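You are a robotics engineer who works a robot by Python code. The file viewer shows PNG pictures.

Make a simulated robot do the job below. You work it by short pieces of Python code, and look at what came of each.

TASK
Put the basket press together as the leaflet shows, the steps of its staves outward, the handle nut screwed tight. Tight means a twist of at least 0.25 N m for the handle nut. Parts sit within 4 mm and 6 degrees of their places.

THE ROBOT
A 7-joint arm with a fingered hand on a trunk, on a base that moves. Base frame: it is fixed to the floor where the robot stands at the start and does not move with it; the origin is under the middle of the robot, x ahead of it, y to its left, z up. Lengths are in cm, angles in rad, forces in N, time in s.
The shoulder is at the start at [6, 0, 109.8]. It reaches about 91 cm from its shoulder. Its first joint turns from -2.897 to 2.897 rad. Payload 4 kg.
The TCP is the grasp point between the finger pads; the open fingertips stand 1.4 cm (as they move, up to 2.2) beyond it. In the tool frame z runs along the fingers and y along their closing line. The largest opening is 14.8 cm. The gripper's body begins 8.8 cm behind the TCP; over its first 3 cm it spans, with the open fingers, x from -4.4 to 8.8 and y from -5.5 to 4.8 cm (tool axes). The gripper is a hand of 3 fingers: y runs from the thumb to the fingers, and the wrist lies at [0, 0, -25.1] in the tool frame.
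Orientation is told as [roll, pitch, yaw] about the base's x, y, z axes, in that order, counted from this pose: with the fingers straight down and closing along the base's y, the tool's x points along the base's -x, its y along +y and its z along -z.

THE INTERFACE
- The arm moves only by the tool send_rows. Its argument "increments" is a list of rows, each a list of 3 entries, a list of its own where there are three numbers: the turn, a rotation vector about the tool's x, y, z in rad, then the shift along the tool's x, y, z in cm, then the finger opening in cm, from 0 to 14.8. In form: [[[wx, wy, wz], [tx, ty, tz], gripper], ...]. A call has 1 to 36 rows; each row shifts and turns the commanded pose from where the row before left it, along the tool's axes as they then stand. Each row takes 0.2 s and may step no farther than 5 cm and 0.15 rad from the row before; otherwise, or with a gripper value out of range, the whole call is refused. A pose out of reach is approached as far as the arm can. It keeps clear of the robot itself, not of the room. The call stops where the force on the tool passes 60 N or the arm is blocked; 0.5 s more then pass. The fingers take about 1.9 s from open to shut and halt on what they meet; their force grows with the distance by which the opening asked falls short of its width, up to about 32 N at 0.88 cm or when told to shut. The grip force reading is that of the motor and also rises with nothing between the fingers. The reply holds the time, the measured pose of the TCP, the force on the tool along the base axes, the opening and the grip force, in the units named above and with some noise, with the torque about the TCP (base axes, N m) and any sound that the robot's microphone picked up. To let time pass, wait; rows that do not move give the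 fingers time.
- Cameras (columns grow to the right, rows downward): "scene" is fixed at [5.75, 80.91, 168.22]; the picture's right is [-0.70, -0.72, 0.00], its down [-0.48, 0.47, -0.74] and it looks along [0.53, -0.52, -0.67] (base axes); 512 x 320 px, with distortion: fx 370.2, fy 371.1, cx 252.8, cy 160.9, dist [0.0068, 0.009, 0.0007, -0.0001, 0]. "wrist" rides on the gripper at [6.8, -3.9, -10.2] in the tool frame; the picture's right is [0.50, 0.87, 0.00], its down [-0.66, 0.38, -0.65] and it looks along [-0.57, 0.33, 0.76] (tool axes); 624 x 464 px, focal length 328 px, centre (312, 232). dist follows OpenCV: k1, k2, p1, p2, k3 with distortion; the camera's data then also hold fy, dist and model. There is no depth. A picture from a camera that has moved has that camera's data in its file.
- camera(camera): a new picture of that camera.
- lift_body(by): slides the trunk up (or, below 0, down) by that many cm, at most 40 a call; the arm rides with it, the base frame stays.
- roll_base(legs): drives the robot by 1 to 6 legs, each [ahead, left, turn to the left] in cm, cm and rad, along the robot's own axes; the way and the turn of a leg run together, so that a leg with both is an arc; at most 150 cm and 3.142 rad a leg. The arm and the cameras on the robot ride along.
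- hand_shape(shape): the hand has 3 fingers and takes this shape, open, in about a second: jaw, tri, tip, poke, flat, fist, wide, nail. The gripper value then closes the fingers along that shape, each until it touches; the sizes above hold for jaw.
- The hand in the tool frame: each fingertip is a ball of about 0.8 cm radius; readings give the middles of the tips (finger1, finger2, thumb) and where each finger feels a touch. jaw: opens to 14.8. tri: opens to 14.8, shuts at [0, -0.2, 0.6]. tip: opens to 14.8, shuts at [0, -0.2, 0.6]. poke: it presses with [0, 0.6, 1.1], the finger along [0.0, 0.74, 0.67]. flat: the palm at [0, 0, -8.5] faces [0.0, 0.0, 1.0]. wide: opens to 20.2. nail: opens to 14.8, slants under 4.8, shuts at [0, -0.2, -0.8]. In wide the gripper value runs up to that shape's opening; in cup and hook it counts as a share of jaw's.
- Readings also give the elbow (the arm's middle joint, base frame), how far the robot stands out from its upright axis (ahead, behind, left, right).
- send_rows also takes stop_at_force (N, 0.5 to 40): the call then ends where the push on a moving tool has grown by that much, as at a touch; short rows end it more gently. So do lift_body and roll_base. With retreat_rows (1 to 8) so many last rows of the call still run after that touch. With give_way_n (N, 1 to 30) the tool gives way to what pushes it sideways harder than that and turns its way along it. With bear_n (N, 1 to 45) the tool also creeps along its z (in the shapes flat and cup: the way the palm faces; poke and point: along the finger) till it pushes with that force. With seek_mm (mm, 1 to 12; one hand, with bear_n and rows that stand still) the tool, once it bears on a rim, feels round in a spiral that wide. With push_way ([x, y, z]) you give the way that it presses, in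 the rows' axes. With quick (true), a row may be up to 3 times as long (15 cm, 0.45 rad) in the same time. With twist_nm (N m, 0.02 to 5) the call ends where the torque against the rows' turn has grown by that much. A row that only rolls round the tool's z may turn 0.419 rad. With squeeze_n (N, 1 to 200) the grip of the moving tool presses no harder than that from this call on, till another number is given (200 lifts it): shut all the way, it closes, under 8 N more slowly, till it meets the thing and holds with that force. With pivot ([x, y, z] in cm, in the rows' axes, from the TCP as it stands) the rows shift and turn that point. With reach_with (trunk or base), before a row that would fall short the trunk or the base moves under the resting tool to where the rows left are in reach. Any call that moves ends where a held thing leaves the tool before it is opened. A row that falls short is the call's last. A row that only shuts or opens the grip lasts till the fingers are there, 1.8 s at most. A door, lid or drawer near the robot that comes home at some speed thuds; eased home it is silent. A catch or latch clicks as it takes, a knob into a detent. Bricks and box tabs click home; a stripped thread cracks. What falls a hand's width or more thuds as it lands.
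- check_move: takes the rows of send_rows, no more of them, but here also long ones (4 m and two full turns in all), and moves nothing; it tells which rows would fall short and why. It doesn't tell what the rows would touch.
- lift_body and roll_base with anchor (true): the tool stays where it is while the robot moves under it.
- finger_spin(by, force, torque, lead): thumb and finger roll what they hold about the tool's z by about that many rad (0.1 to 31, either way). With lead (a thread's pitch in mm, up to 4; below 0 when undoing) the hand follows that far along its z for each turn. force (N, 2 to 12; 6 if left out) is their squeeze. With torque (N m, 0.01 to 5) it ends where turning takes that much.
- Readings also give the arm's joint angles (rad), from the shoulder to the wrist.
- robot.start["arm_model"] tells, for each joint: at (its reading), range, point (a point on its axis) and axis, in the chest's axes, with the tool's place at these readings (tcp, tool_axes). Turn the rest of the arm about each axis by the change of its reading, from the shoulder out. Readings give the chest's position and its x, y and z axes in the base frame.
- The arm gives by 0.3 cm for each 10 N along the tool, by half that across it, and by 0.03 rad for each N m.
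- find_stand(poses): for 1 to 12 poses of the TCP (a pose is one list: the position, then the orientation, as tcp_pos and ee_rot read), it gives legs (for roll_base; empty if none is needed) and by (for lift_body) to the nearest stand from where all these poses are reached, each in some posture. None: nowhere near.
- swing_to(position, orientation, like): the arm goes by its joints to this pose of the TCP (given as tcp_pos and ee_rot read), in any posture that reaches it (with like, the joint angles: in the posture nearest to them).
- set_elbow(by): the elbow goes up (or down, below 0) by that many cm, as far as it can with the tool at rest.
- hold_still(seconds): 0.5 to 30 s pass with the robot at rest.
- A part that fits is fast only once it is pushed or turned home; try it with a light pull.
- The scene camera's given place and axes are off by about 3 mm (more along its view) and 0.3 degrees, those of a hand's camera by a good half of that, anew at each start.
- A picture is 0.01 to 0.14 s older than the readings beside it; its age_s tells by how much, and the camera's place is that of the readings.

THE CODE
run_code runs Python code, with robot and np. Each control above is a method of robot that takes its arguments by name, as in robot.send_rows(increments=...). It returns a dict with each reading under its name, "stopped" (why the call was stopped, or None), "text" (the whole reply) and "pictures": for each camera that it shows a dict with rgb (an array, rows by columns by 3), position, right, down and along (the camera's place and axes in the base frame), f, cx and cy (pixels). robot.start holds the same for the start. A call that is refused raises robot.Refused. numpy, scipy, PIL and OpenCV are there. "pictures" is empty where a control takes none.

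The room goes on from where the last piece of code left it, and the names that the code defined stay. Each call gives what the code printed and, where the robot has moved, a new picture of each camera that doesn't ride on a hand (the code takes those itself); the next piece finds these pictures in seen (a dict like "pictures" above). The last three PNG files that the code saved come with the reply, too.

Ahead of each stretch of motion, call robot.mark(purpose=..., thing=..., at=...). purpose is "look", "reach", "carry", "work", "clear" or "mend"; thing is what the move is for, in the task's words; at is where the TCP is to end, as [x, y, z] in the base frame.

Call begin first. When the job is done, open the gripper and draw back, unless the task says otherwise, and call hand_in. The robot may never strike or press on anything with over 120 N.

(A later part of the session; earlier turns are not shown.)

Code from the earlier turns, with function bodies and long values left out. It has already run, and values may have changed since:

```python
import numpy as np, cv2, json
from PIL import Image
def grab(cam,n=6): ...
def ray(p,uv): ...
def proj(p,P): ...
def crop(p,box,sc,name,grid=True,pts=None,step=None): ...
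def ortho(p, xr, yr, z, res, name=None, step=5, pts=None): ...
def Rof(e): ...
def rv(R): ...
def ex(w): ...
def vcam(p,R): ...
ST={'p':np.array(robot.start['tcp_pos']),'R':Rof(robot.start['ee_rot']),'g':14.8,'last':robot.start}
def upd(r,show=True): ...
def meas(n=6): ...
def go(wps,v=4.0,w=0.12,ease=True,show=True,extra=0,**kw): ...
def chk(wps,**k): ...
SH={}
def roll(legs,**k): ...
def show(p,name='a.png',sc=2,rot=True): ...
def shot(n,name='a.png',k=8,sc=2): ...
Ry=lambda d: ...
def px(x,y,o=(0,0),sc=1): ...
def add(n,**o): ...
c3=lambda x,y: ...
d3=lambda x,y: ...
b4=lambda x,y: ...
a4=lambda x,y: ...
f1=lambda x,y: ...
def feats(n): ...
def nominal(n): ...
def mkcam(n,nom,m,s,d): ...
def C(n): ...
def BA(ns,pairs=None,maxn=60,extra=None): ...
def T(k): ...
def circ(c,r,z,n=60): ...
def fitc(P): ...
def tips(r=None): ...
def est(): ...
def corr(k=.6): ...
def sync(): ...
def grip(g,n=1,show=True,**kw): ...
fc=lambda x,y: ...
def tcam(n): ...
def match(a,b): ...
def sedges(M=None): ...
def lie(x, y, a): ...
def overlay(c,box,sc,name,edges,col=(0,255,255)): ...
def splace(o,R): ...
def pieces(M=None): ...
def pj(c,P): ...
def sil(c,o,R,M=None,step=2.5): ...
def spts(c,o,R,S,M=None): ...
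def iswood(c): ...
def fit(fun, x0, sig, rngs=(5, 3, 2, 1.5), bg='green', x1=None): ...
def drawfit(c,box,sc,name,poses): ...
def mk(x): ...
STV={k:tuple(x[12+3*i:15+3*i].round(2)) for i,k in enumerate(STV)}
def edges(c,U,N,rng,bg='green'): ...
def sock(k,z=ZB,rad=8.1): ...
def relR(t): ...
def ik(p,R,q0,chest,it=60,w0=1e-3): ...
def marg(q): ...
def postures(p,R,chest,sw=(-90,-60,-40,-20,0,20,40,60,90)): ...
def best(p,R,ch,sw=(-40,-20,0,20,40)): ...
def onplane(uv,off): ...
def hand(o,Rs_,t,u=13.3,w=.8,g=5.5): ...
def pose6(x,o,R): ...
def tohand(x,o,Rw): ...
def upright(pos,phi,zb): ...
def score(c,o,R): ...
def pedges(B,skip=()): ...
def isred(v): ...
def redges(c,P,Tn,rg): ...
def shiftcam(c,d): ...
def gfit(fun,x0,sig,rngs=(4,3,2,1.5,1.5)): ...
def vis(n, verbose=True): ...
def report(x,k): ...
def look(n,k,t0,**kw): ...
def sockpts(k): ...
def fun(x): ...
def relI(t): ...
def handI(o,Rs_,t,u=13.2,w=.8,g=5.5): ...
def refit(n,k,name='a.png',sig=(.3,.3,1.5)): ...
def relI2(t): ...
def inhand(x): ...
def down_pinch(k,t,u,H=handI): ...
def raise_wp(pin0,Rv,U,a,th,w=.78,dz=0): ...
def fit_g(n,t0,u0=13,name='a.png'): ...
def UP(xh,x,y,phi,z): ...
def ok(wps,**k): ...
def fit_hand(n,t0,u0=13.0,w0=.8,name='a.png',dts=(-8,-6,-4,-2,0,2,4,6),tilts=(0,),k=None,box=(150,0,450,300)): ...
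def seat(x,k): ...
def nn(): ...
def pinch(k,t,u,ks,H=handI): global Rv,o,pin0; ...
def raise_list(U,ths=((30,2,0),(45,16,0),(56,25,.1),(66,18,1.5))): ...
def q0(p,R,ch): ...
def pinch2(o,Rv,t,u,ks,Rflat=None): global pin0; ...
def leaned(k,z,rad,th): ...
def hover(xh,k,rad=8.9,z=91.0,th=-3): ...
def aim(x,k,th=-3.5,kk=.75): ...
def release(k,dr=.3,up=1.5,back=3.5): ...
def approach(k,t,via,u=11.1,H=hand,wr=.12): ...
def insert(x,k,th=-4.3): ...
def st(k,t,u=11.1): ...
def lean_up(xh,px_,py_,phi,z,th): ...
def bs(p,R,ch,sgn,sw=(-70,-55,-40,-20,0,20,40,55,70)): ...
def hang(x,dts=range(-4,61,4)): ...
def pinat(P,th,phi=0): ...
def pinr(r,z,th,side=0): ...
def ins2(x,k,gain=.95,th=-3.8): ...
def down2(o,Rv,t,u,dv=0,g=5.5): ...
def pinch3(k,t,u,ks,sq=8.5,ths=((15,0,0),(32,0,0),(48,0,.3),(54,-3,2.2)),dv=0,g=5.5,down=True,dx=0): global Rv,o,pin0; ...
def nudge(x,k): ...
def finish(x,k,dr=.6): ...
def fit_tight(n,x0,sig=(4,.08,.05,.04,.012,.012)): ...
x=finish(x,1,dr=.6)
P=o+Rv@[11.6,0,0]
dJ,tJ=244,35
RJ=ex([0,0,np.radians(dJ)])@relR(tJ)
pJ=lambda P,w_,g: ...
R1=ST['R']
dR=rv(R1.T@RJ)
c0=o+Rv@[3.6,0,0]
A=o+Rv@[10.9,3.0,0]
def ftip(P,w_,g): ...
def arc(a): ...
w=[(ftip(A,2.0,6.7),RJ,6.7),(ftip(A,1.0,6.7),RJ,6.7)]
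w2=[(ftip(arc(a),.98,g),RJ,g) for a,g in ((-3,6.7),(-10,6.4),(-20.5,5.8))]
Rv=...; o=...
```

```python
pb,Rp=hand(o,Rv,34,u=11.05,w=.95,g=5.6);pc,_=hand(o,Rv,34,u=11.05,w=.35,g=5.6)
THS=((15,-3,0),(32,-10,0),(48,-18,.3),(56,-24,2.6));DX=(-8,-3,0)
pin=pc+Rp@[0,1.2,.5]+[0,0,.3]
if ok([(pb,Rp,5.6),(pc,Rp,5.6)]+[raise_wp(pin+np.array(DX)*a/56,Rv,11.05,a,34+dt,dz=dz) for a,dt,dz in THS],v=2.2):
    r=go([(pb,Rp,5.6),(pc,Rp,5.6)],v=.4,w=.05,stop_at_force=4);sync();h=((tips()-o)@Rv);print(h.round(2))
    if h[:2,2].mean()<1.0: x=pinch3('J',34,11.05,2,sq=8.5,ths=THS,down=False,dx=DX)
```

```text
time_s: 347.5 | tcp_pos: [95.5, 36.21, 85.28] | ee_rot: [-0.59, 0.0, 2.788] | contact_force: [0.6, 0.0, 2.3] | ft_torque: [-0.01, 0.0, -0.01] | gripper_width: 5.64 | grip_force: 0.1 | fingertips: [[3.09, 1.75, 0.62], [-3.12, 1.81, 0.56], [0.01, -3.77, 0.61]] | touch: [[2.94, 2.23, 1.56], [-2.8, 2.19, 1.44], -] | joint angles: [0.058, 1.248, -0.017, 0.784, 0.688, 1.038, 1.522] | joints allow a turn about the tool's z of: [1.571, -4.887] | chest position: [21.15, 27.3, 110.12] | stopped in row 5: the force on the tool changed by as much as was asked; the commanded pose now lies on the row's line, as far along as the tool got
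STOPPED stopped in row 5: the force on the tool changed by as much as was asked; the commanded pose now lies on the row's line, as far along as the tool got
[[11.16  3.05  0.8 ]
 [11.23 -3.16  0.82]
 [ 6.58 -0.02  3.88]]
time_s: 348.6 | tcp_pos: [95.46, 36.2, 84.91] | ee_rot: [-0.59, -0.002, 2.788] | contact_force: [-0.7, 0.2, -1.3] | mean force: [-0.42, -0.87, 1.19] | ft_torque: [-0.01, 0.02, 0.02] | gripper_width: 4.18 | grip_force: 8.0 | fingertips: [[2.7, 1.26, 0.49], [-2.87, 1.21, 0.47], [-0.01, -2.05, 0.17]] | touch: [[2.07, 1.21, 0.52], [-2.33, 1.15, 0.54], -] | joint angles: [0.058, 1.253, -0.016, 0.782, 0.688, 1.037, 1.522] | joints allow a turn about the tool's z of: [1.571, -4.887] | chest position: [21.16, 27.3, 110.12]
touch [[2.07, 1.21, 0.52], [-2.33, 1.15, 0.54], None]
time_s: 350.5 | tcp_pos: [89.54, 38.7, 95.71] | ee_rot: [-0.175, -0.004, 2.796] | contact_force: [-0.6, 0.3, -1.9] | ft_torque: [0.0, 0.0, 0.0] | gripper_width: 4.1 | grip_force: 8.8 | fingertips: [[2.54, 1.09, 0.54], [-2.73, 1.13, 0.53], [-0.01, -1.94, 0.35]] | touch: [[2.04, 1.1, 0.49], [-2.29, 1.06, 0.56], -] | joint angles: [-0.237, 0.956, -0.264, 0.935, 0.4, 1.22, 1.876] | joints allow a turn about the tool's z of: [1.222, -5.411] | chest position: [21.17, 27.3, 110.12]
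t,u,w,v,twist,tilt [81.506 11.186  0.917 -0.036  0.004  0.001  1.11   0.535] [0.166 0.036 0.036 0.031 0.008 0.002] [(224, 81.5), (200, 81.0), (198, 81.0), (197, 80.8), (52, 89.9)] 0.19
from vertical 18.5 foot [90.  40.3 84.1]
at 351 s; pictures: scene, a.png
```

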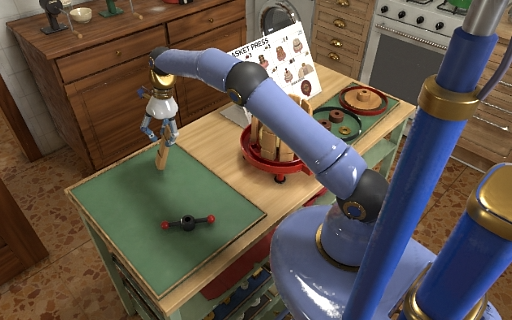

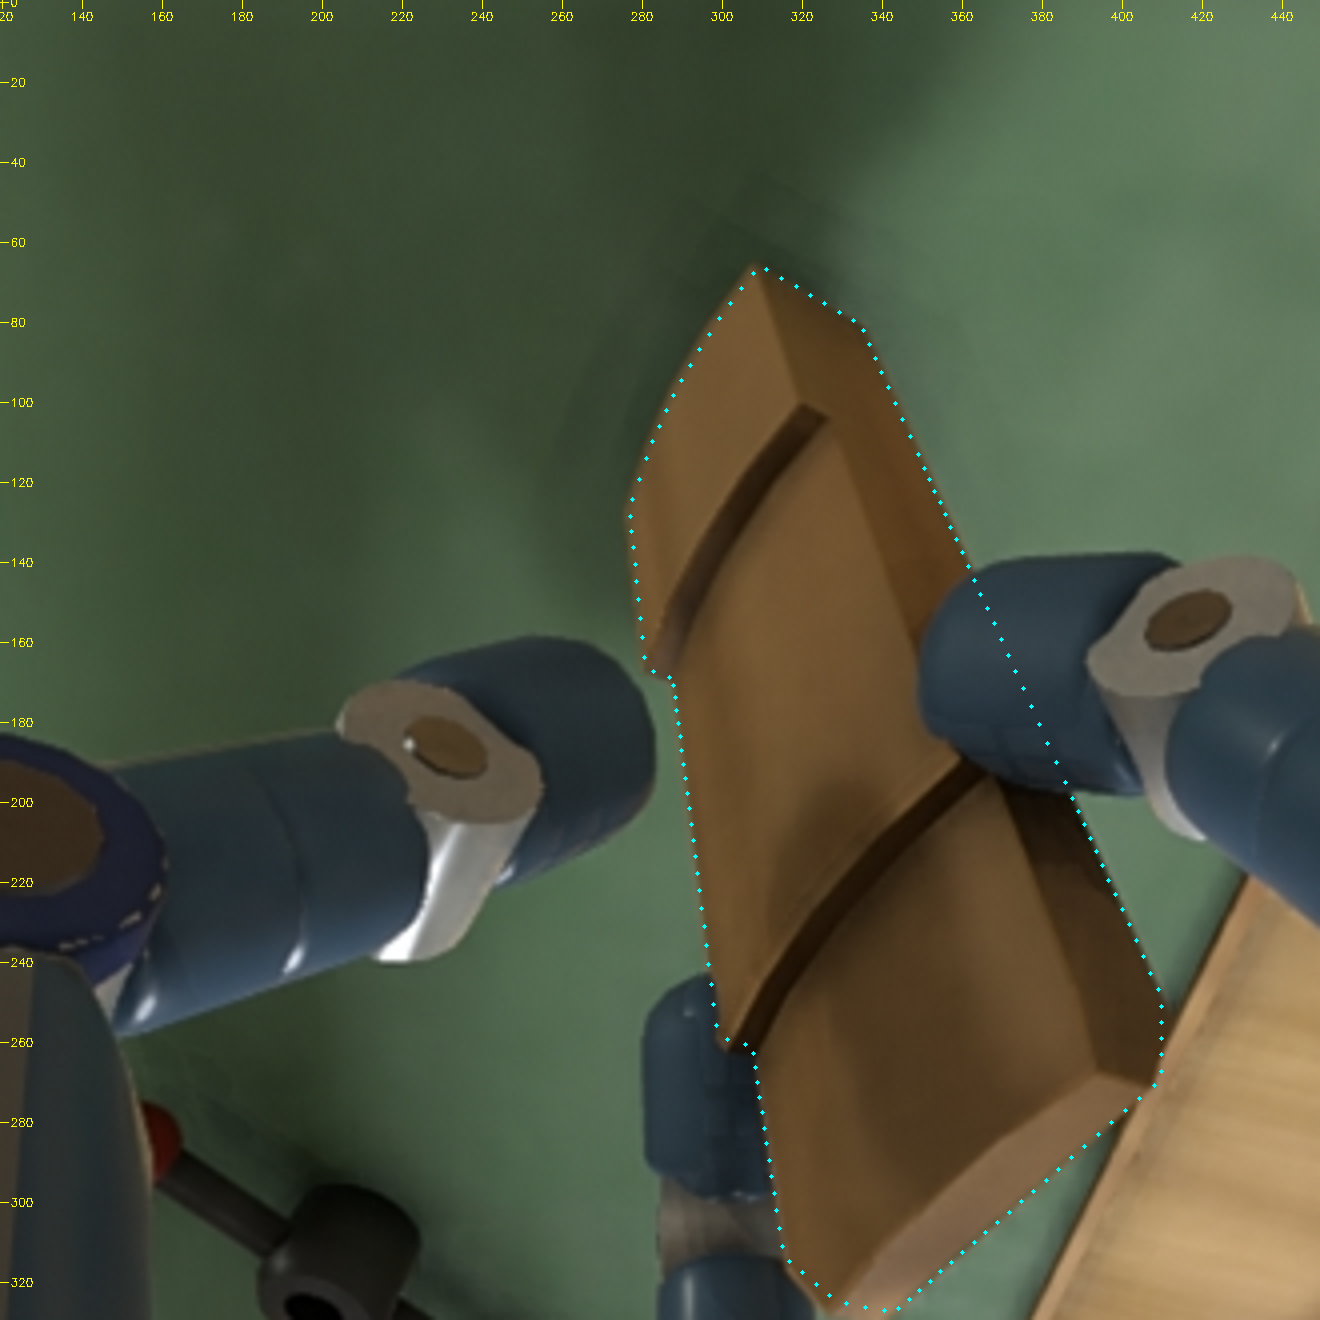

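```python
x2=x.copy();x2[0]-=3.8
w=[lean_up(x2,83,33,70,90,6),(*tohand(x2,*leaned(2,91.7,15,-3.5)),None),(*tohand(x2,*leaned(2,91.2,10.5,-4)),None),(*tohand(x2,*leaned(2,90.6,8.5,-4)),None),(*tohand(x2,*leaned(2,89.85,8.02,-4)),None)]
if ok(w,v=3):
    go(w[:3],v=3.2,show=False);go(w[3:],v=.8,stop_at_force=4);n=nn();x=look(n,2,x2[0],u0=x[1],w0=x[2],box=(120,0,450,330),dts=(-3,0,3))
```

```text
time_s: 354.8 | tcp_pos: [71.46, 17.83, 101.02] | ee_rot: [0.281, 0.001, 2.822] | contact_force: [0.3, 0.1, 0.0] | ft_torque: [0.03, 0.01, -0.04] | gripper_width: 4.1 | grip_force: 8.8 | fingertips: [[2.54, 1.09, 0.54], [-2.73, 1.13, 0.53], [-0.01, -1.94, 0.35]] | touch: [[1.99, 1.03, 0.47], [-2.28, 1.04, 0.47], -] | joint angles: [-0.354, 0.478, -0.546, 1.702, -0.042, 1.072, 1.765] | joints allow a turn about the tool's z of: [2.094, -5.236] | chest position: [21.16, 27.3, 110.12]
cam shift [ 0.1   0.02 -0.03] [0.05 0.04 0.07] 43 0.2
t,u,w,v,twist,tilt [76.952 11.142  0.865  0.005  0.001 -0.002  1.11   0.535] [0.178 0.032 0.038 0.029 0.008 0.002] [(242, 77.0), (241, 76.9), (240, 76.9)] 0.27
foot (up,side,out) [2.34 0.18 0.29] turn (about up,side,out) deg [ 0.5 -3.1  0. ]
at 355 s; pictures: scene, a.png
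```

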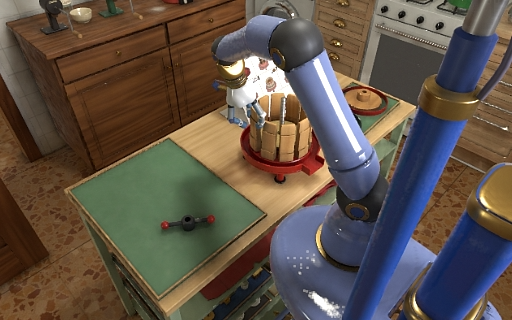

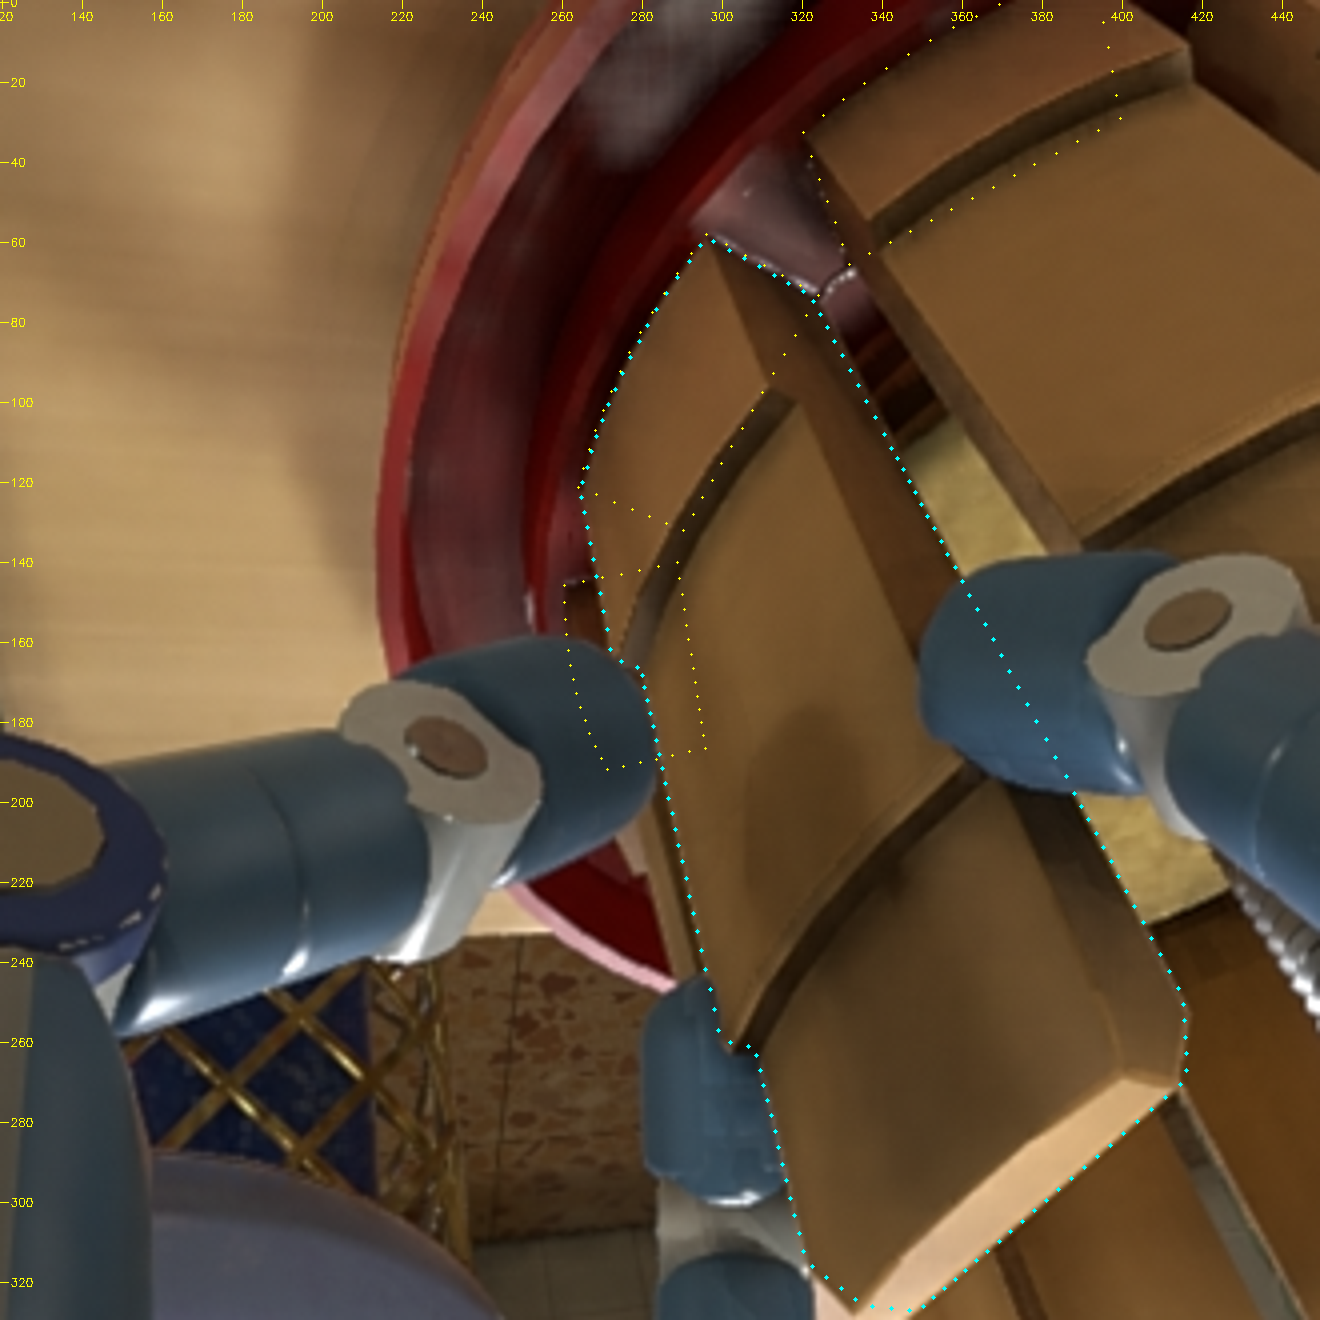

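```python
x=finish(x,2,dr=.6)
```

```text
foot (up,side,out) [2.34 0.18 0.29] turn (about up,side,out) deg [ 0.5 -3.1  0. ]
cam shift [ 0.1   0.05 -0.  ] [0.06 0.04 0.08] 45 0.27
t,u,w,v,twist,tilt [77.122 11.149  0.872  0.001  0.001 -0.001  1.11   0.535] [0.176 0.032 0.037 0.029 0.008 0.003] [(233, 77.1), (233, 77.1), (233, 77.1)] 0.26
foot (up,side,out) [2.25 0.02 0.04] turn (about up,side,out) deg [ 0.5 -3.2 -0.1]
foot (up,side,out) [2.25 0.02 0.04] turn (about up,side,out) deg [ 0.5 -3.2 -0.1]
foot (up,side,out) [2.25 0.02 0.04] turn (about up,side,out) deg [ 0.5 -3.2 -0.1]
time_s: 357.8 | tcp_pos: [71.25, 17.76, 98.8] | ee_rot: [0.285, 0.001, 2.82] | contact_force: [0.2, -0.7, 2.0] | ft_torque: [-0.04, 0.01, 0.01] | gripper_width: 4.11 | grip_force: 8.9 | fingertips: [[2.54, 1.09, 0.54], [-2.73, 1.13, 0.53], [-0.01, -1.94, 0.35]] | touch: [[2.19, 1.09, 0.5], [-2.35, 1.08, 0.51], -] | joint angles: [-0.351, 0.506, -0.539, 1.738, -0.031, 1.011, 1.768] | joints allow a turn about the tool's z of: [2.094, -5.236] | chest position: [21.14, 27.3, 110.12] | stopped in row 7: the force on the tool changed by as much as was asked; the commanded pose now lies on the row's line, as far along as the tool got
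STOPPED stopped in row 7: the force on the tool changed by as much as was asked; the commanded pose now lies on the row's line, as far along as the tool got
foot by readings [ 0.09 -0.14  0.02]
released
at 360 s; pictures: scene, a.png
```

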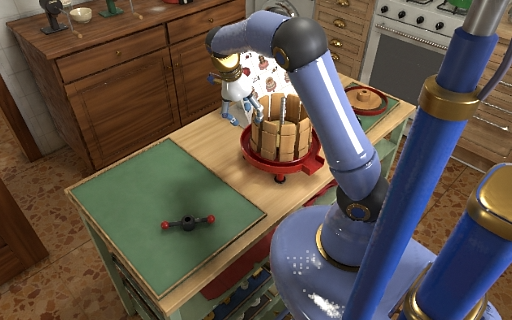

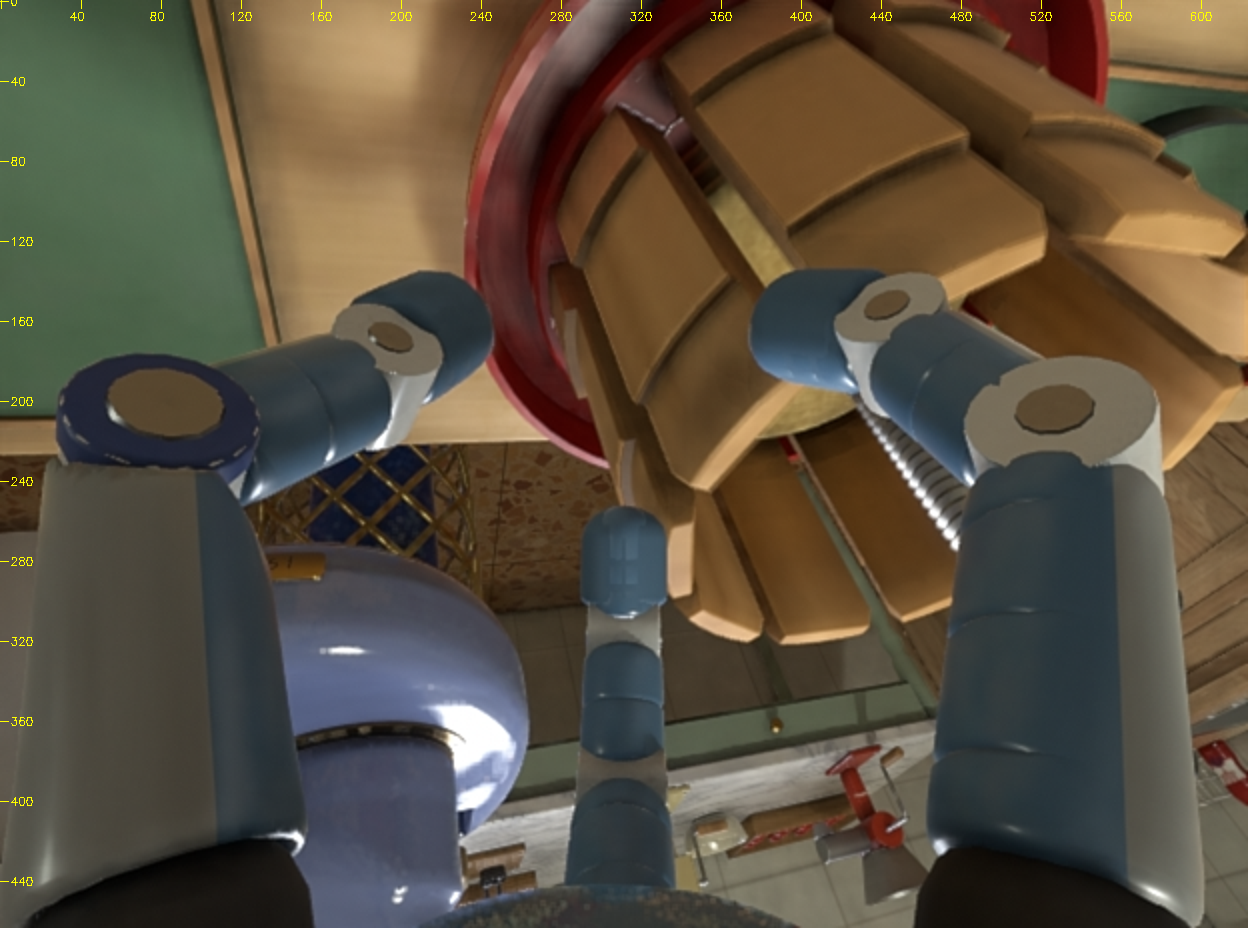

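```python
robot.mark(purpose='reach',thing='black hoop',at=[66,-21,83])
RH=Rof([0,0,np.radians(215)]);R1=ST['R'];dR=rv(R1.T@RH)
w=[(ST['p']+[0,.3,5],R1@ex(dR*.3),7),(np.array([68.5,11,112.]),RH,20.2)]
if ok(w,v=3):
    go(w,v=3,extra=1);corr();nP=nn();shot(nP,'a.png',k=6)
    roll([[0,-25,0]]);nH=nn();shot(nH,'b.png',k=6)
```

```text
time_s: 362.7 | tcp_pos: [68.45, 11.17, 112.14] | ee_rot: [-0.002, -0.002, -2.536] | contact_force: [-0.3, -0.1, 0.2] | ft_torque: [0.04, -0.01, 0.01] | gripper_width: 14.79 | grip_force: 0.1 | fingertips: [[7.42, 4.45, 0.35], [-7.47, 4.34, 0.39], [0.03, -8.69, 0.31]] | joint angles: [0.023, 0.283, -0.435, 1.562, 0.12, 1.326, 0.49] | joints allow a turn about the tool's z of: [3.316, -3.665] | chest position: [21.15, 27.29, 110.12]
time_s: 365.2 | tcp_pos: [68.57, -14.01, 111.98] | ee_rot: [-0.003, -0.001, -2.534] | contact_force: [-0.1, -0.2, -0.6] | ft_torque: [-0.03, 0.02, 0.02] | gripper_width: 20.15 | grip_force: 0.1 | fingertips: [[9.55, 5.52, -1.22], [-9.55, 5.44, -1.09], [0.01, -10.89, -1.41]] | joint angles: [0.023, 0.283, -0.435, 1.56, 0.12, 1.326, 0.492] | chest position: [21.01, 2.04, 109.99]
[21.11, 2.18, -0.0] [59.5, 30.5, 32.7, 30.2]
at 365 s; pictures: scene, a.png, b.png
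```

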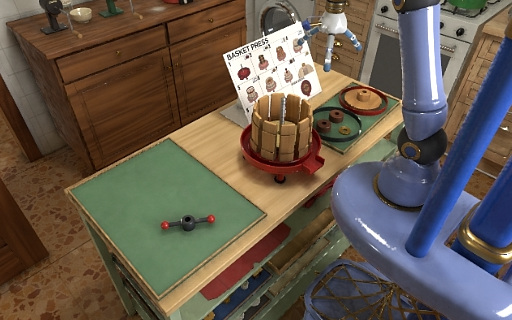

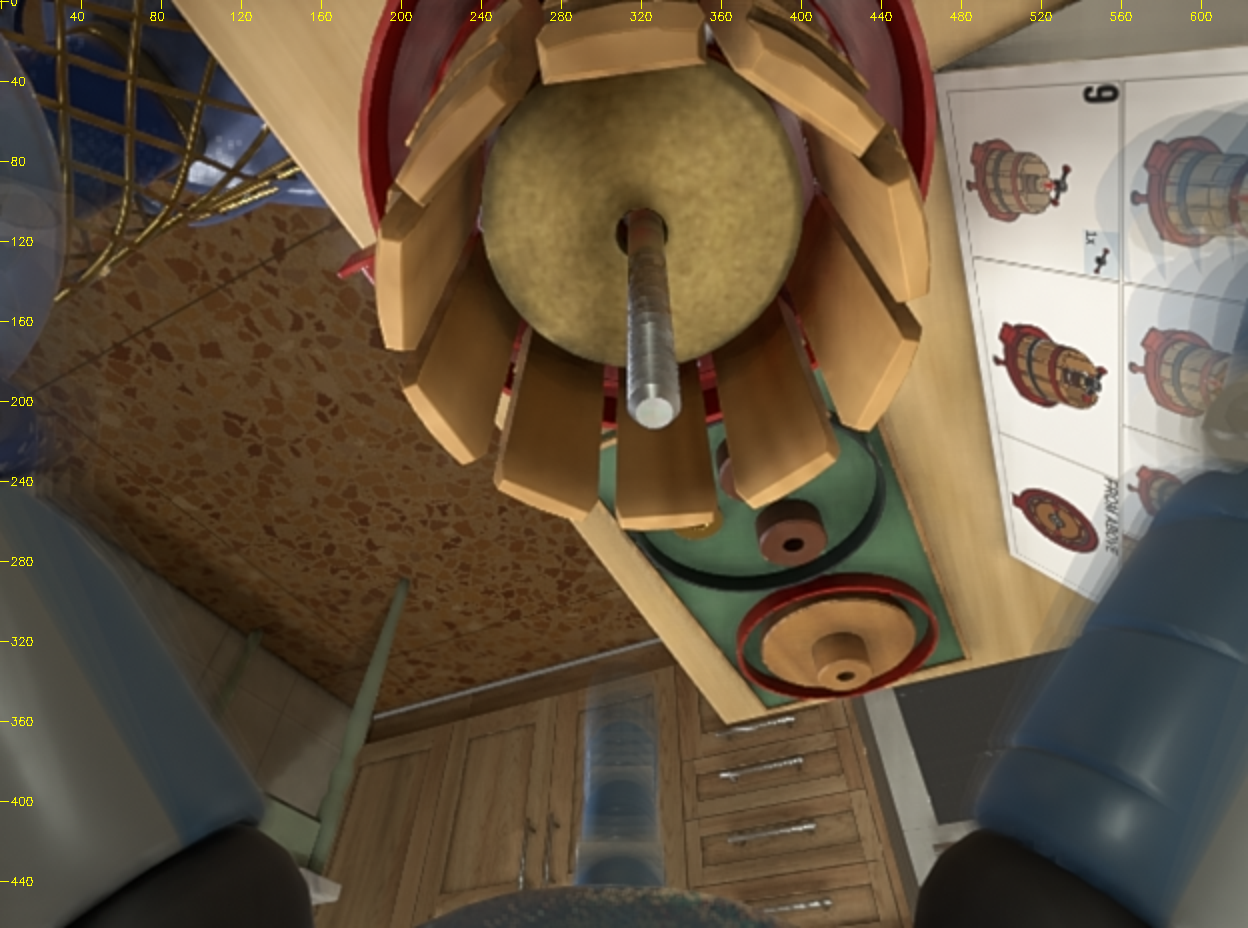

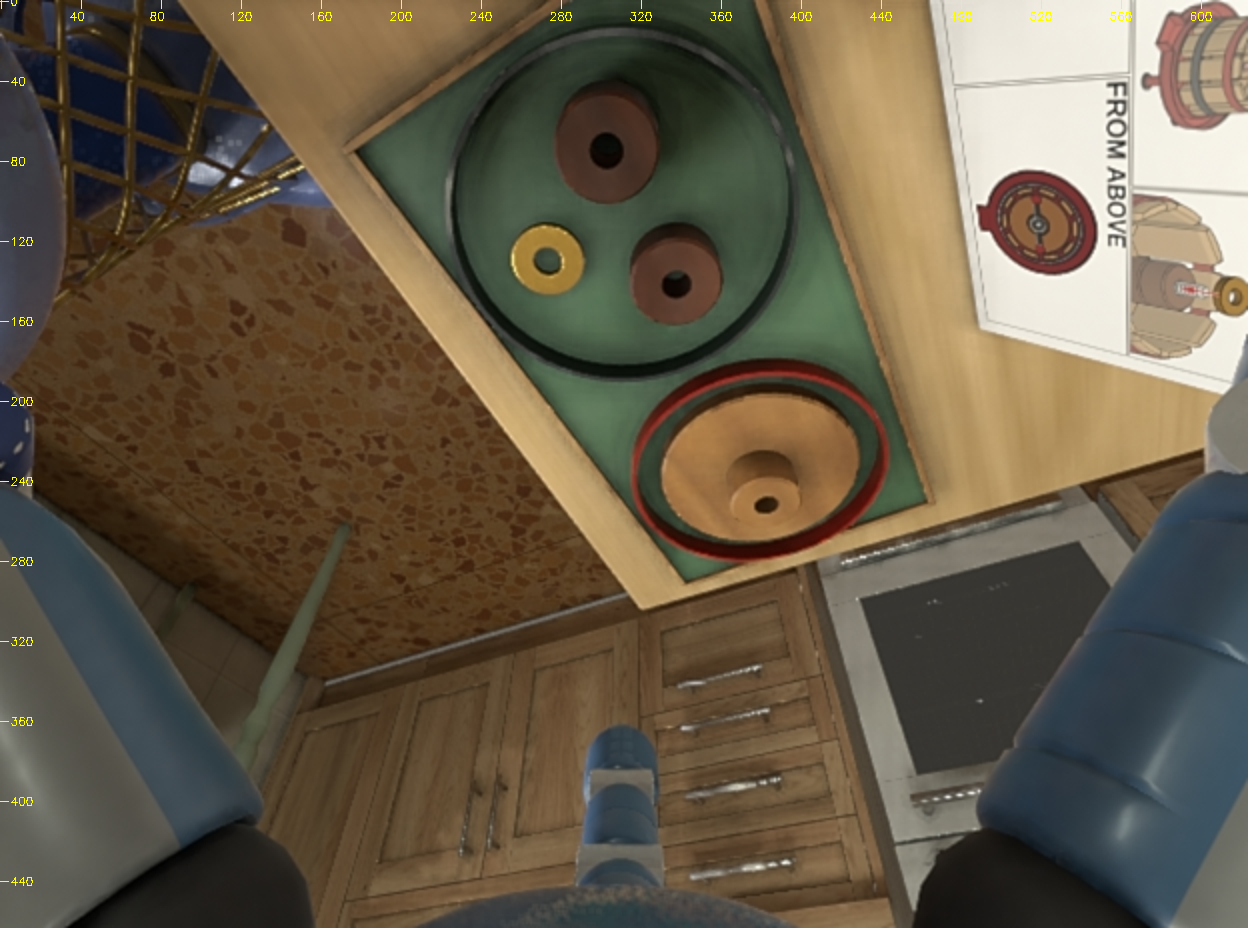

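```python
print(ST['last']['text'])
nH=nn();shot(nH,None,k=10);c=C(nH);print(c['position'])
ortho(c,(53,81),(-35,-7),84.6,42,'a.png',step=2);ortho(c,(53,81),(-56,-28),84.6,42,'b.png',step=2);
```

```text
time_s: 365.2
tcp_pos: [68.57, -14.01, 111.98]
ee_rot: [-0.003, -0.001, -2.534]
contact_force: [-0.1, -0.2, -0.6]
ft_torque: [-0.03, 0.02, 0.02]
gripper_width: 20.15
grip_force: 0.1
shape: wide
fingertips: [[9.55, 5.52, -1.22], [-9.55, 5.44, -1.09], [0.01, -10.89, -1.41]]
joint angles: [0.023, 0.283, -0.435, 1.56, 0.12, 1.326, 0.492]
elbow: [39.6, -0.07, 141.47]
trunk travel left (down, up): [-53.6, 5.4]
robot x, y, heading: [21.11, 2.18, -0.0]
stands out: [59.5, 30.5, 32.7, 30.2]
chest position: [21.01, 2.04, 109.99]
chest axes: [[1.0, -0.0001, -0.0001], [0.0001, 1.0, -0.0003], [0.0001, 0.0003, 1.0]]
[ 72.01611368  -7.0557514  122.05211196]
at 365 s; pictures: a.png, b.png
```

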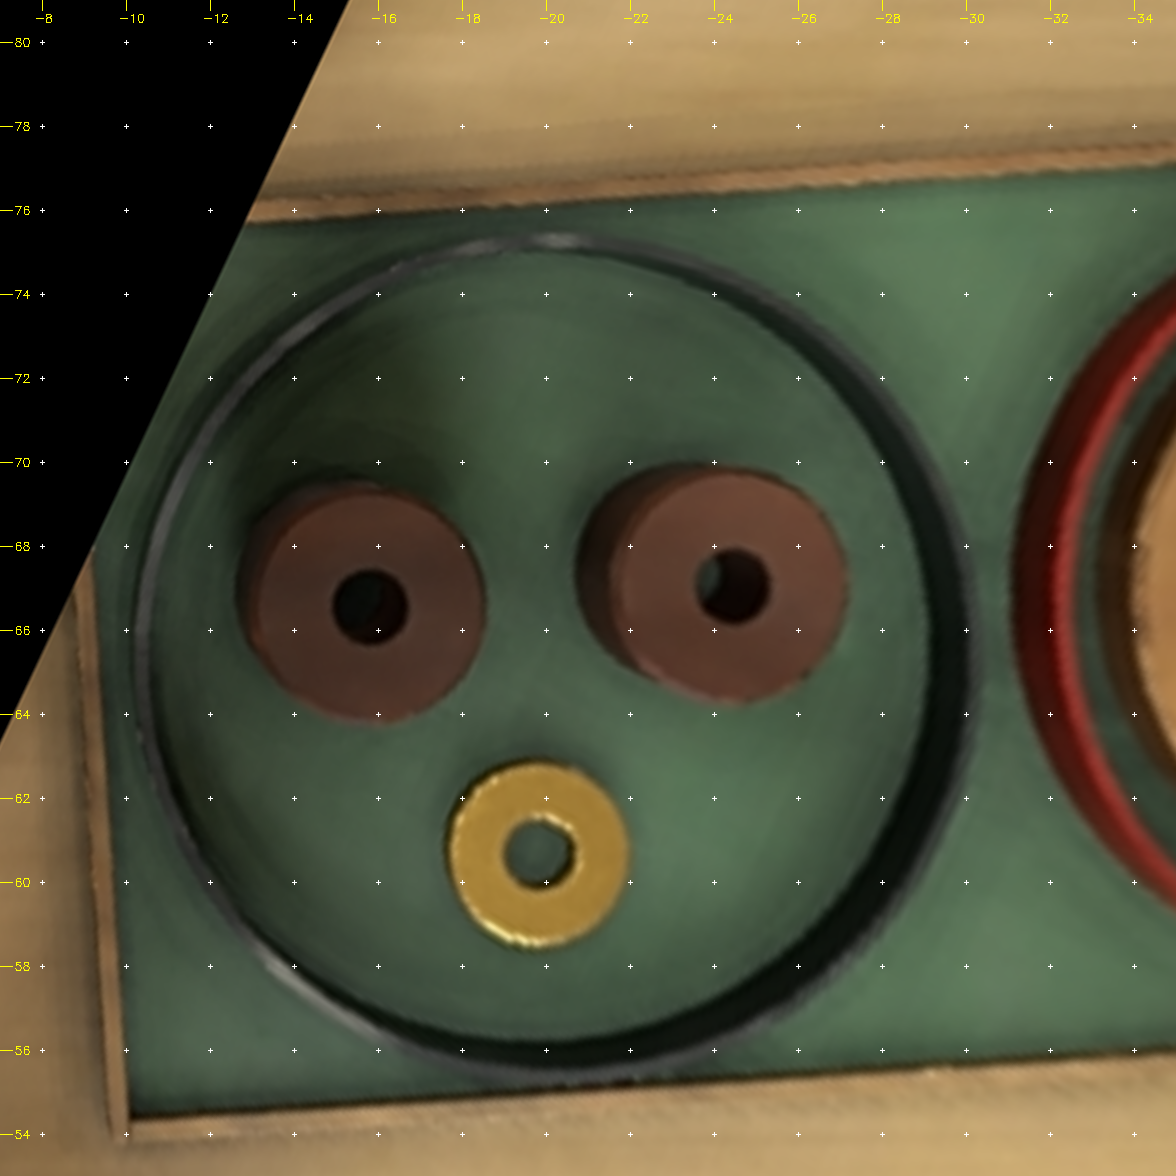

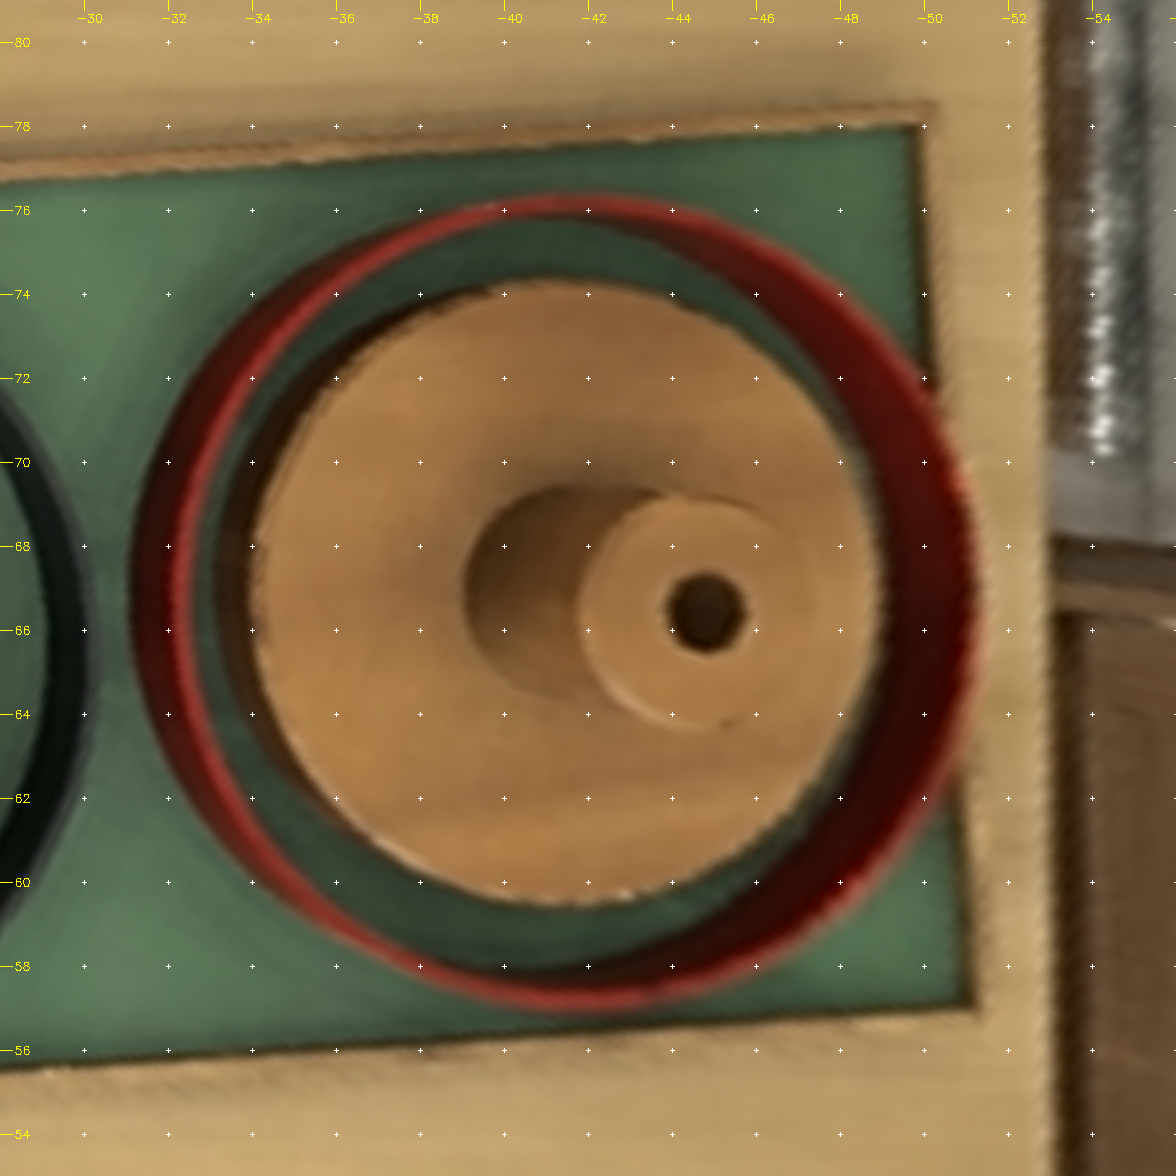

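```python
S=grab('scene',12);crop(S,(290,0,380,70),12,'a.png',pts=proj(S,tips()))
c=C(nH)
def radprof(c,cen,z,r0,r1,az):
    rs=np.arange(r0,r1,.02);P=np.c_[cen[0]+rs*np.cos(az),cen[1]+rs*np.sin(az),np.full(len(rs),z)];U=pj(c,P).astype(np.float32)
    return rs,cv2.remap(c['rgb'].astype(np.float32),U[:,:1].copy(),U[:,1:].copy(),cv2.INTER_CUBIC)[:,0]
def polar(c,cen,z,r0,r1,name):
    im=np.stack([radprof(c,cen,z,r0,r1,np.radians(a))[1] for a in np.arange(0,360,.3)],1)[::-1]
    im=np.clip(im*1.6,0,255).astype(np.uint8);im=np.ascontiguousarray(cv2.resize(im,None,fx=1,fy=3,interpolation=cv2.INTER_CUBIC))
    for r_ in np.arange(np.ceil(r0*5)/5,r1,.2):
        y=int((r1-r_)/.02*3);cv2.putText(im,'%.1f'%r_,(0,y+4),0,.35,(255,255,0),1)
        for a in range(30,360,30): cv2.line(im,(int(a/.3)-3,y),(int(a/.3)+3,y),(255,255,0),1)
    for a in range(30,360,30): cv2.putText(im,str(a),(int(a/.3)-10,12),0,.4,(255,255,0),1)
    Image.fromarray(im).save(name)
polar(c,(65.35,-20.3),84.6,8.6,11.2,'b.png')
```

```text
at 365 s; pictures: a.png, b.png
```

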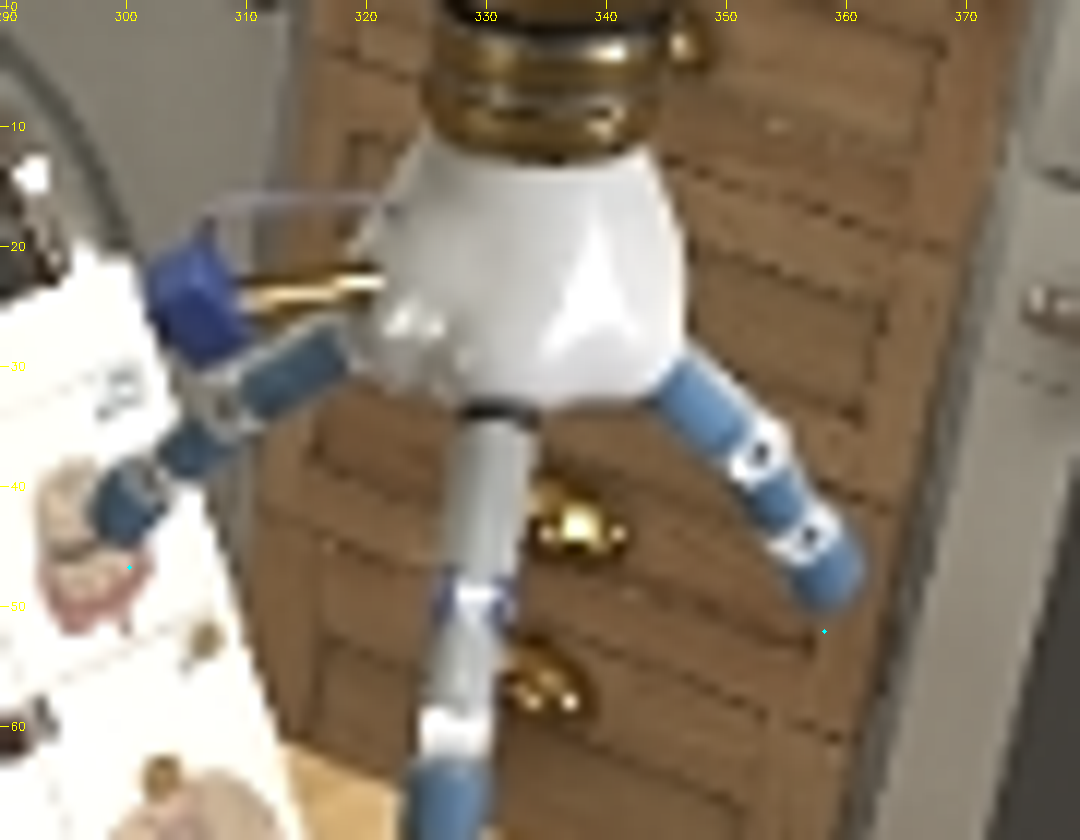

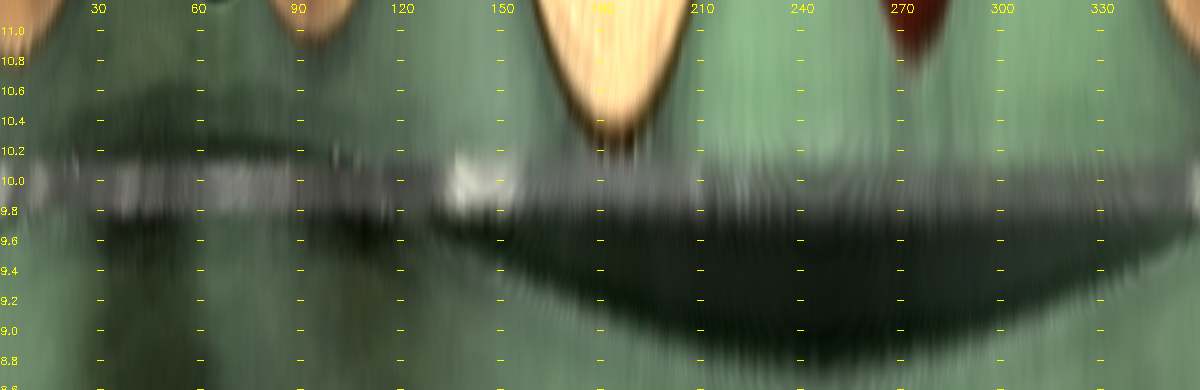

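```python
tc=tcam(nH)
def onplane(uv,az,off):
    a=np.radians(az);e=np.array([np.cos(a),np.sin(a),0]);nrm=np.array([-e[1],e[0],0]);nrm*=np.sign(nrm@tc['position'])
    o_,d=ray(tc,uv);P=o_+d*(off-o_@nrm)/(d@nrm);return np.round([P@e,P[2]],2)
for off in (.75,.9):
    print(off,'g5.8 thumb',onplane((194,168.5),-90,off),onplane((75,200),-90,off),'f1',onplane((444.5,152),30,off),onplane((527,205),30,off))
    print(off,'g6.7 thumb',onplane((180,163),-90,off),onplane((64.5,200),-90,off),'f1',onplane((457.5,146.5),30,off),onplane((539,204),30,off))
    print(off,'g4.1 thumb',onplane((230,186.5),-90,off),'f1',onplane((416.5,154),30,off))
crop(SH[nH],(270,350,350,464),9,'a.png',pts=pj(tc,np.array(ST['last']['fingertips'])))
crop(SH[nH],(470,150,624,464),4,'b.png',pts=pj(tc,np.array(ST['last']['fingertips'])));print(pj(tc,np.array(ST['last']['fingertips'])))
```

```text
0.75 g5.8 thumb [ 4.41 -1.41] [ 6.2  -4.31] f1 [ 5.14 -1.03] [ 5.96 -4.28]
0.75 g6.7 thumb [ 4.82 -1.45] [ 6.35 -4.42] f1 [ 5.52 -1.06] [ 6.15 -4.37]
0.75 g4.1 thumb [ 3.25 -1.5 ] f1 [ 4.41 -0.47]
0.9 g5.8 thumb [ 4.39 -1.62] [ 6.14 -4.45] f1 [ 5.11 -1.26] [ 5.91 -4.42]
0.9 g6.7 thumb [ 4.79 -1.66] [ 6.29 -4.55] f1 [ 5.48 -1.28] [ 6.1  -4.52]
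0.9 g4.1 thumb [ 3.26 -1.71] f1 [ 4.4  -0.71]
[[690.12833201  72.21134527]
 [309.11355932 375.4624755 ]
 [-71.33235766  75.44970158]]
at 365 s; pictures: a.png, b.png
```

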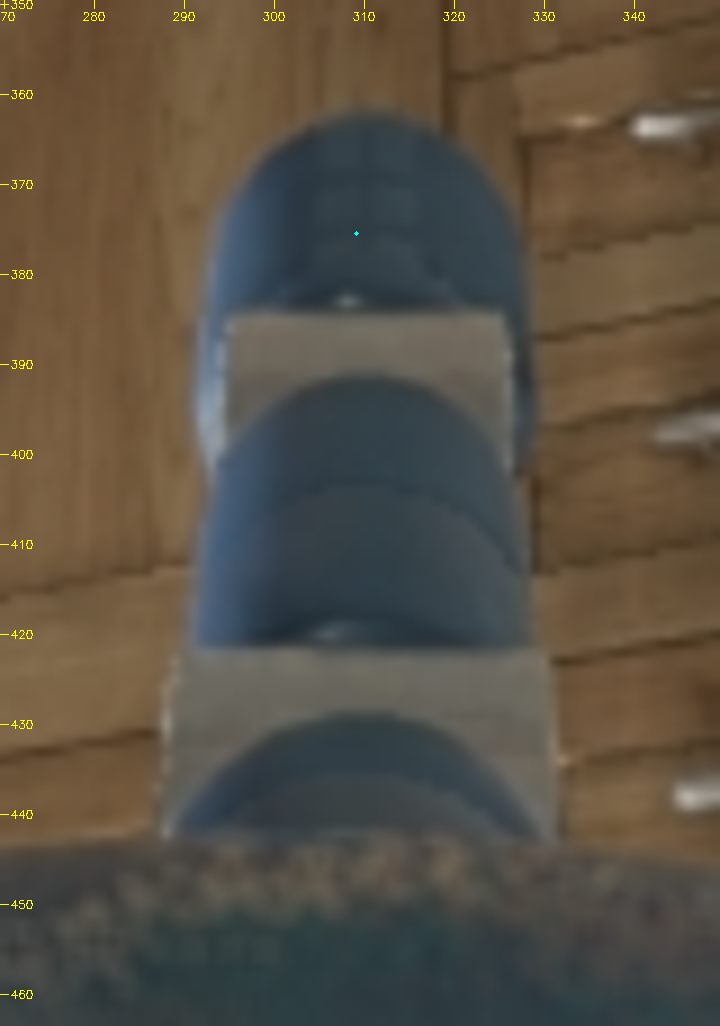

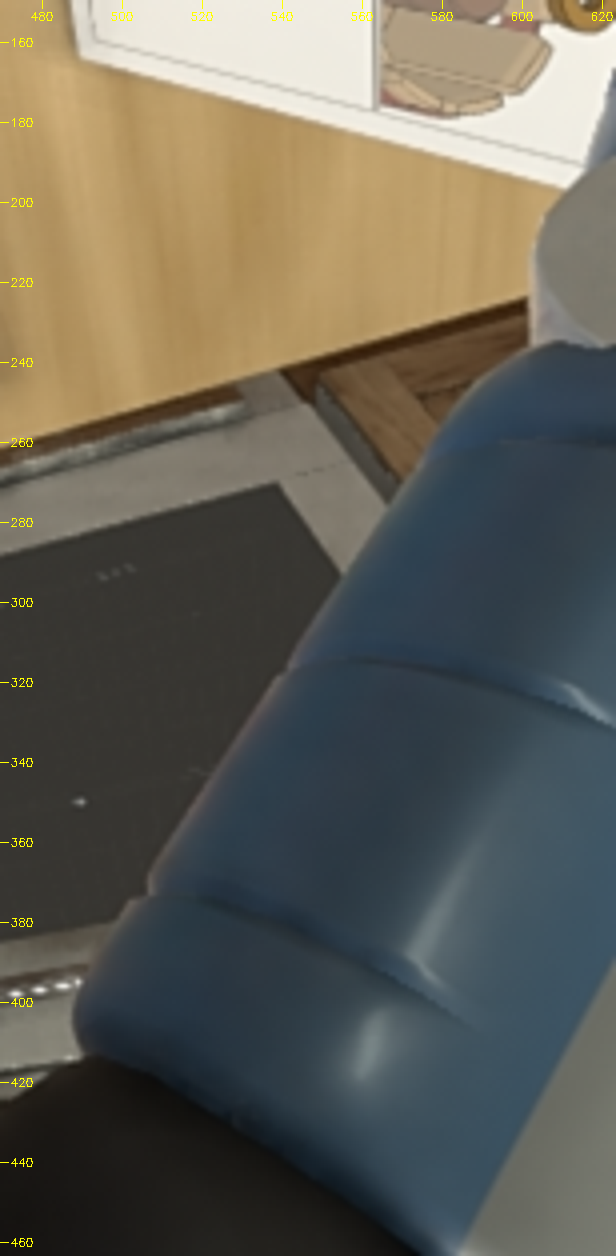

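```python
HB=np.array([65.35,-20.3]);robot.mark(purpose='reach',thing='black hoop',at=[65.35,-20.3,84.3])
w=[(np.array([66.5,-18.5,102.]),RH,16.5),(np.r_[HB,89.5],RH,15.6)]
if ok(w):
    go(w,extra=1);corr();nH2=nn();shot(nH2,'a.png',k=8);polar(C(nH2),HB,84.6,8.6,11.2,'b.png')
```

```text
time_s: 367.3 | tcp_pos: [65.28, -20.29, 89.58] | ee_rot: [-0.002, 0.0, -2.534] | contact_force: [0.3, 0.0, -0.1] | ft_torque: [0.01, -0.01, 0.03] | gripper_width: 15.11 | grip_force: 0.0 | fingertips: [[7.37, 4.31, 0.44], [-7.35, 4.18, 0.41], [0.02, -8.59, 0.39]] | joint angles: [0.234, 0.574, -0.37, 1.895, 0.298, 0.728, 0.19] | joints allow a turn about the tool's z of: [3.491, -4.363] | chest position: [21.02, 2.05, 109.99]
at 367 s; pictures: scene, a.png, b.png
```

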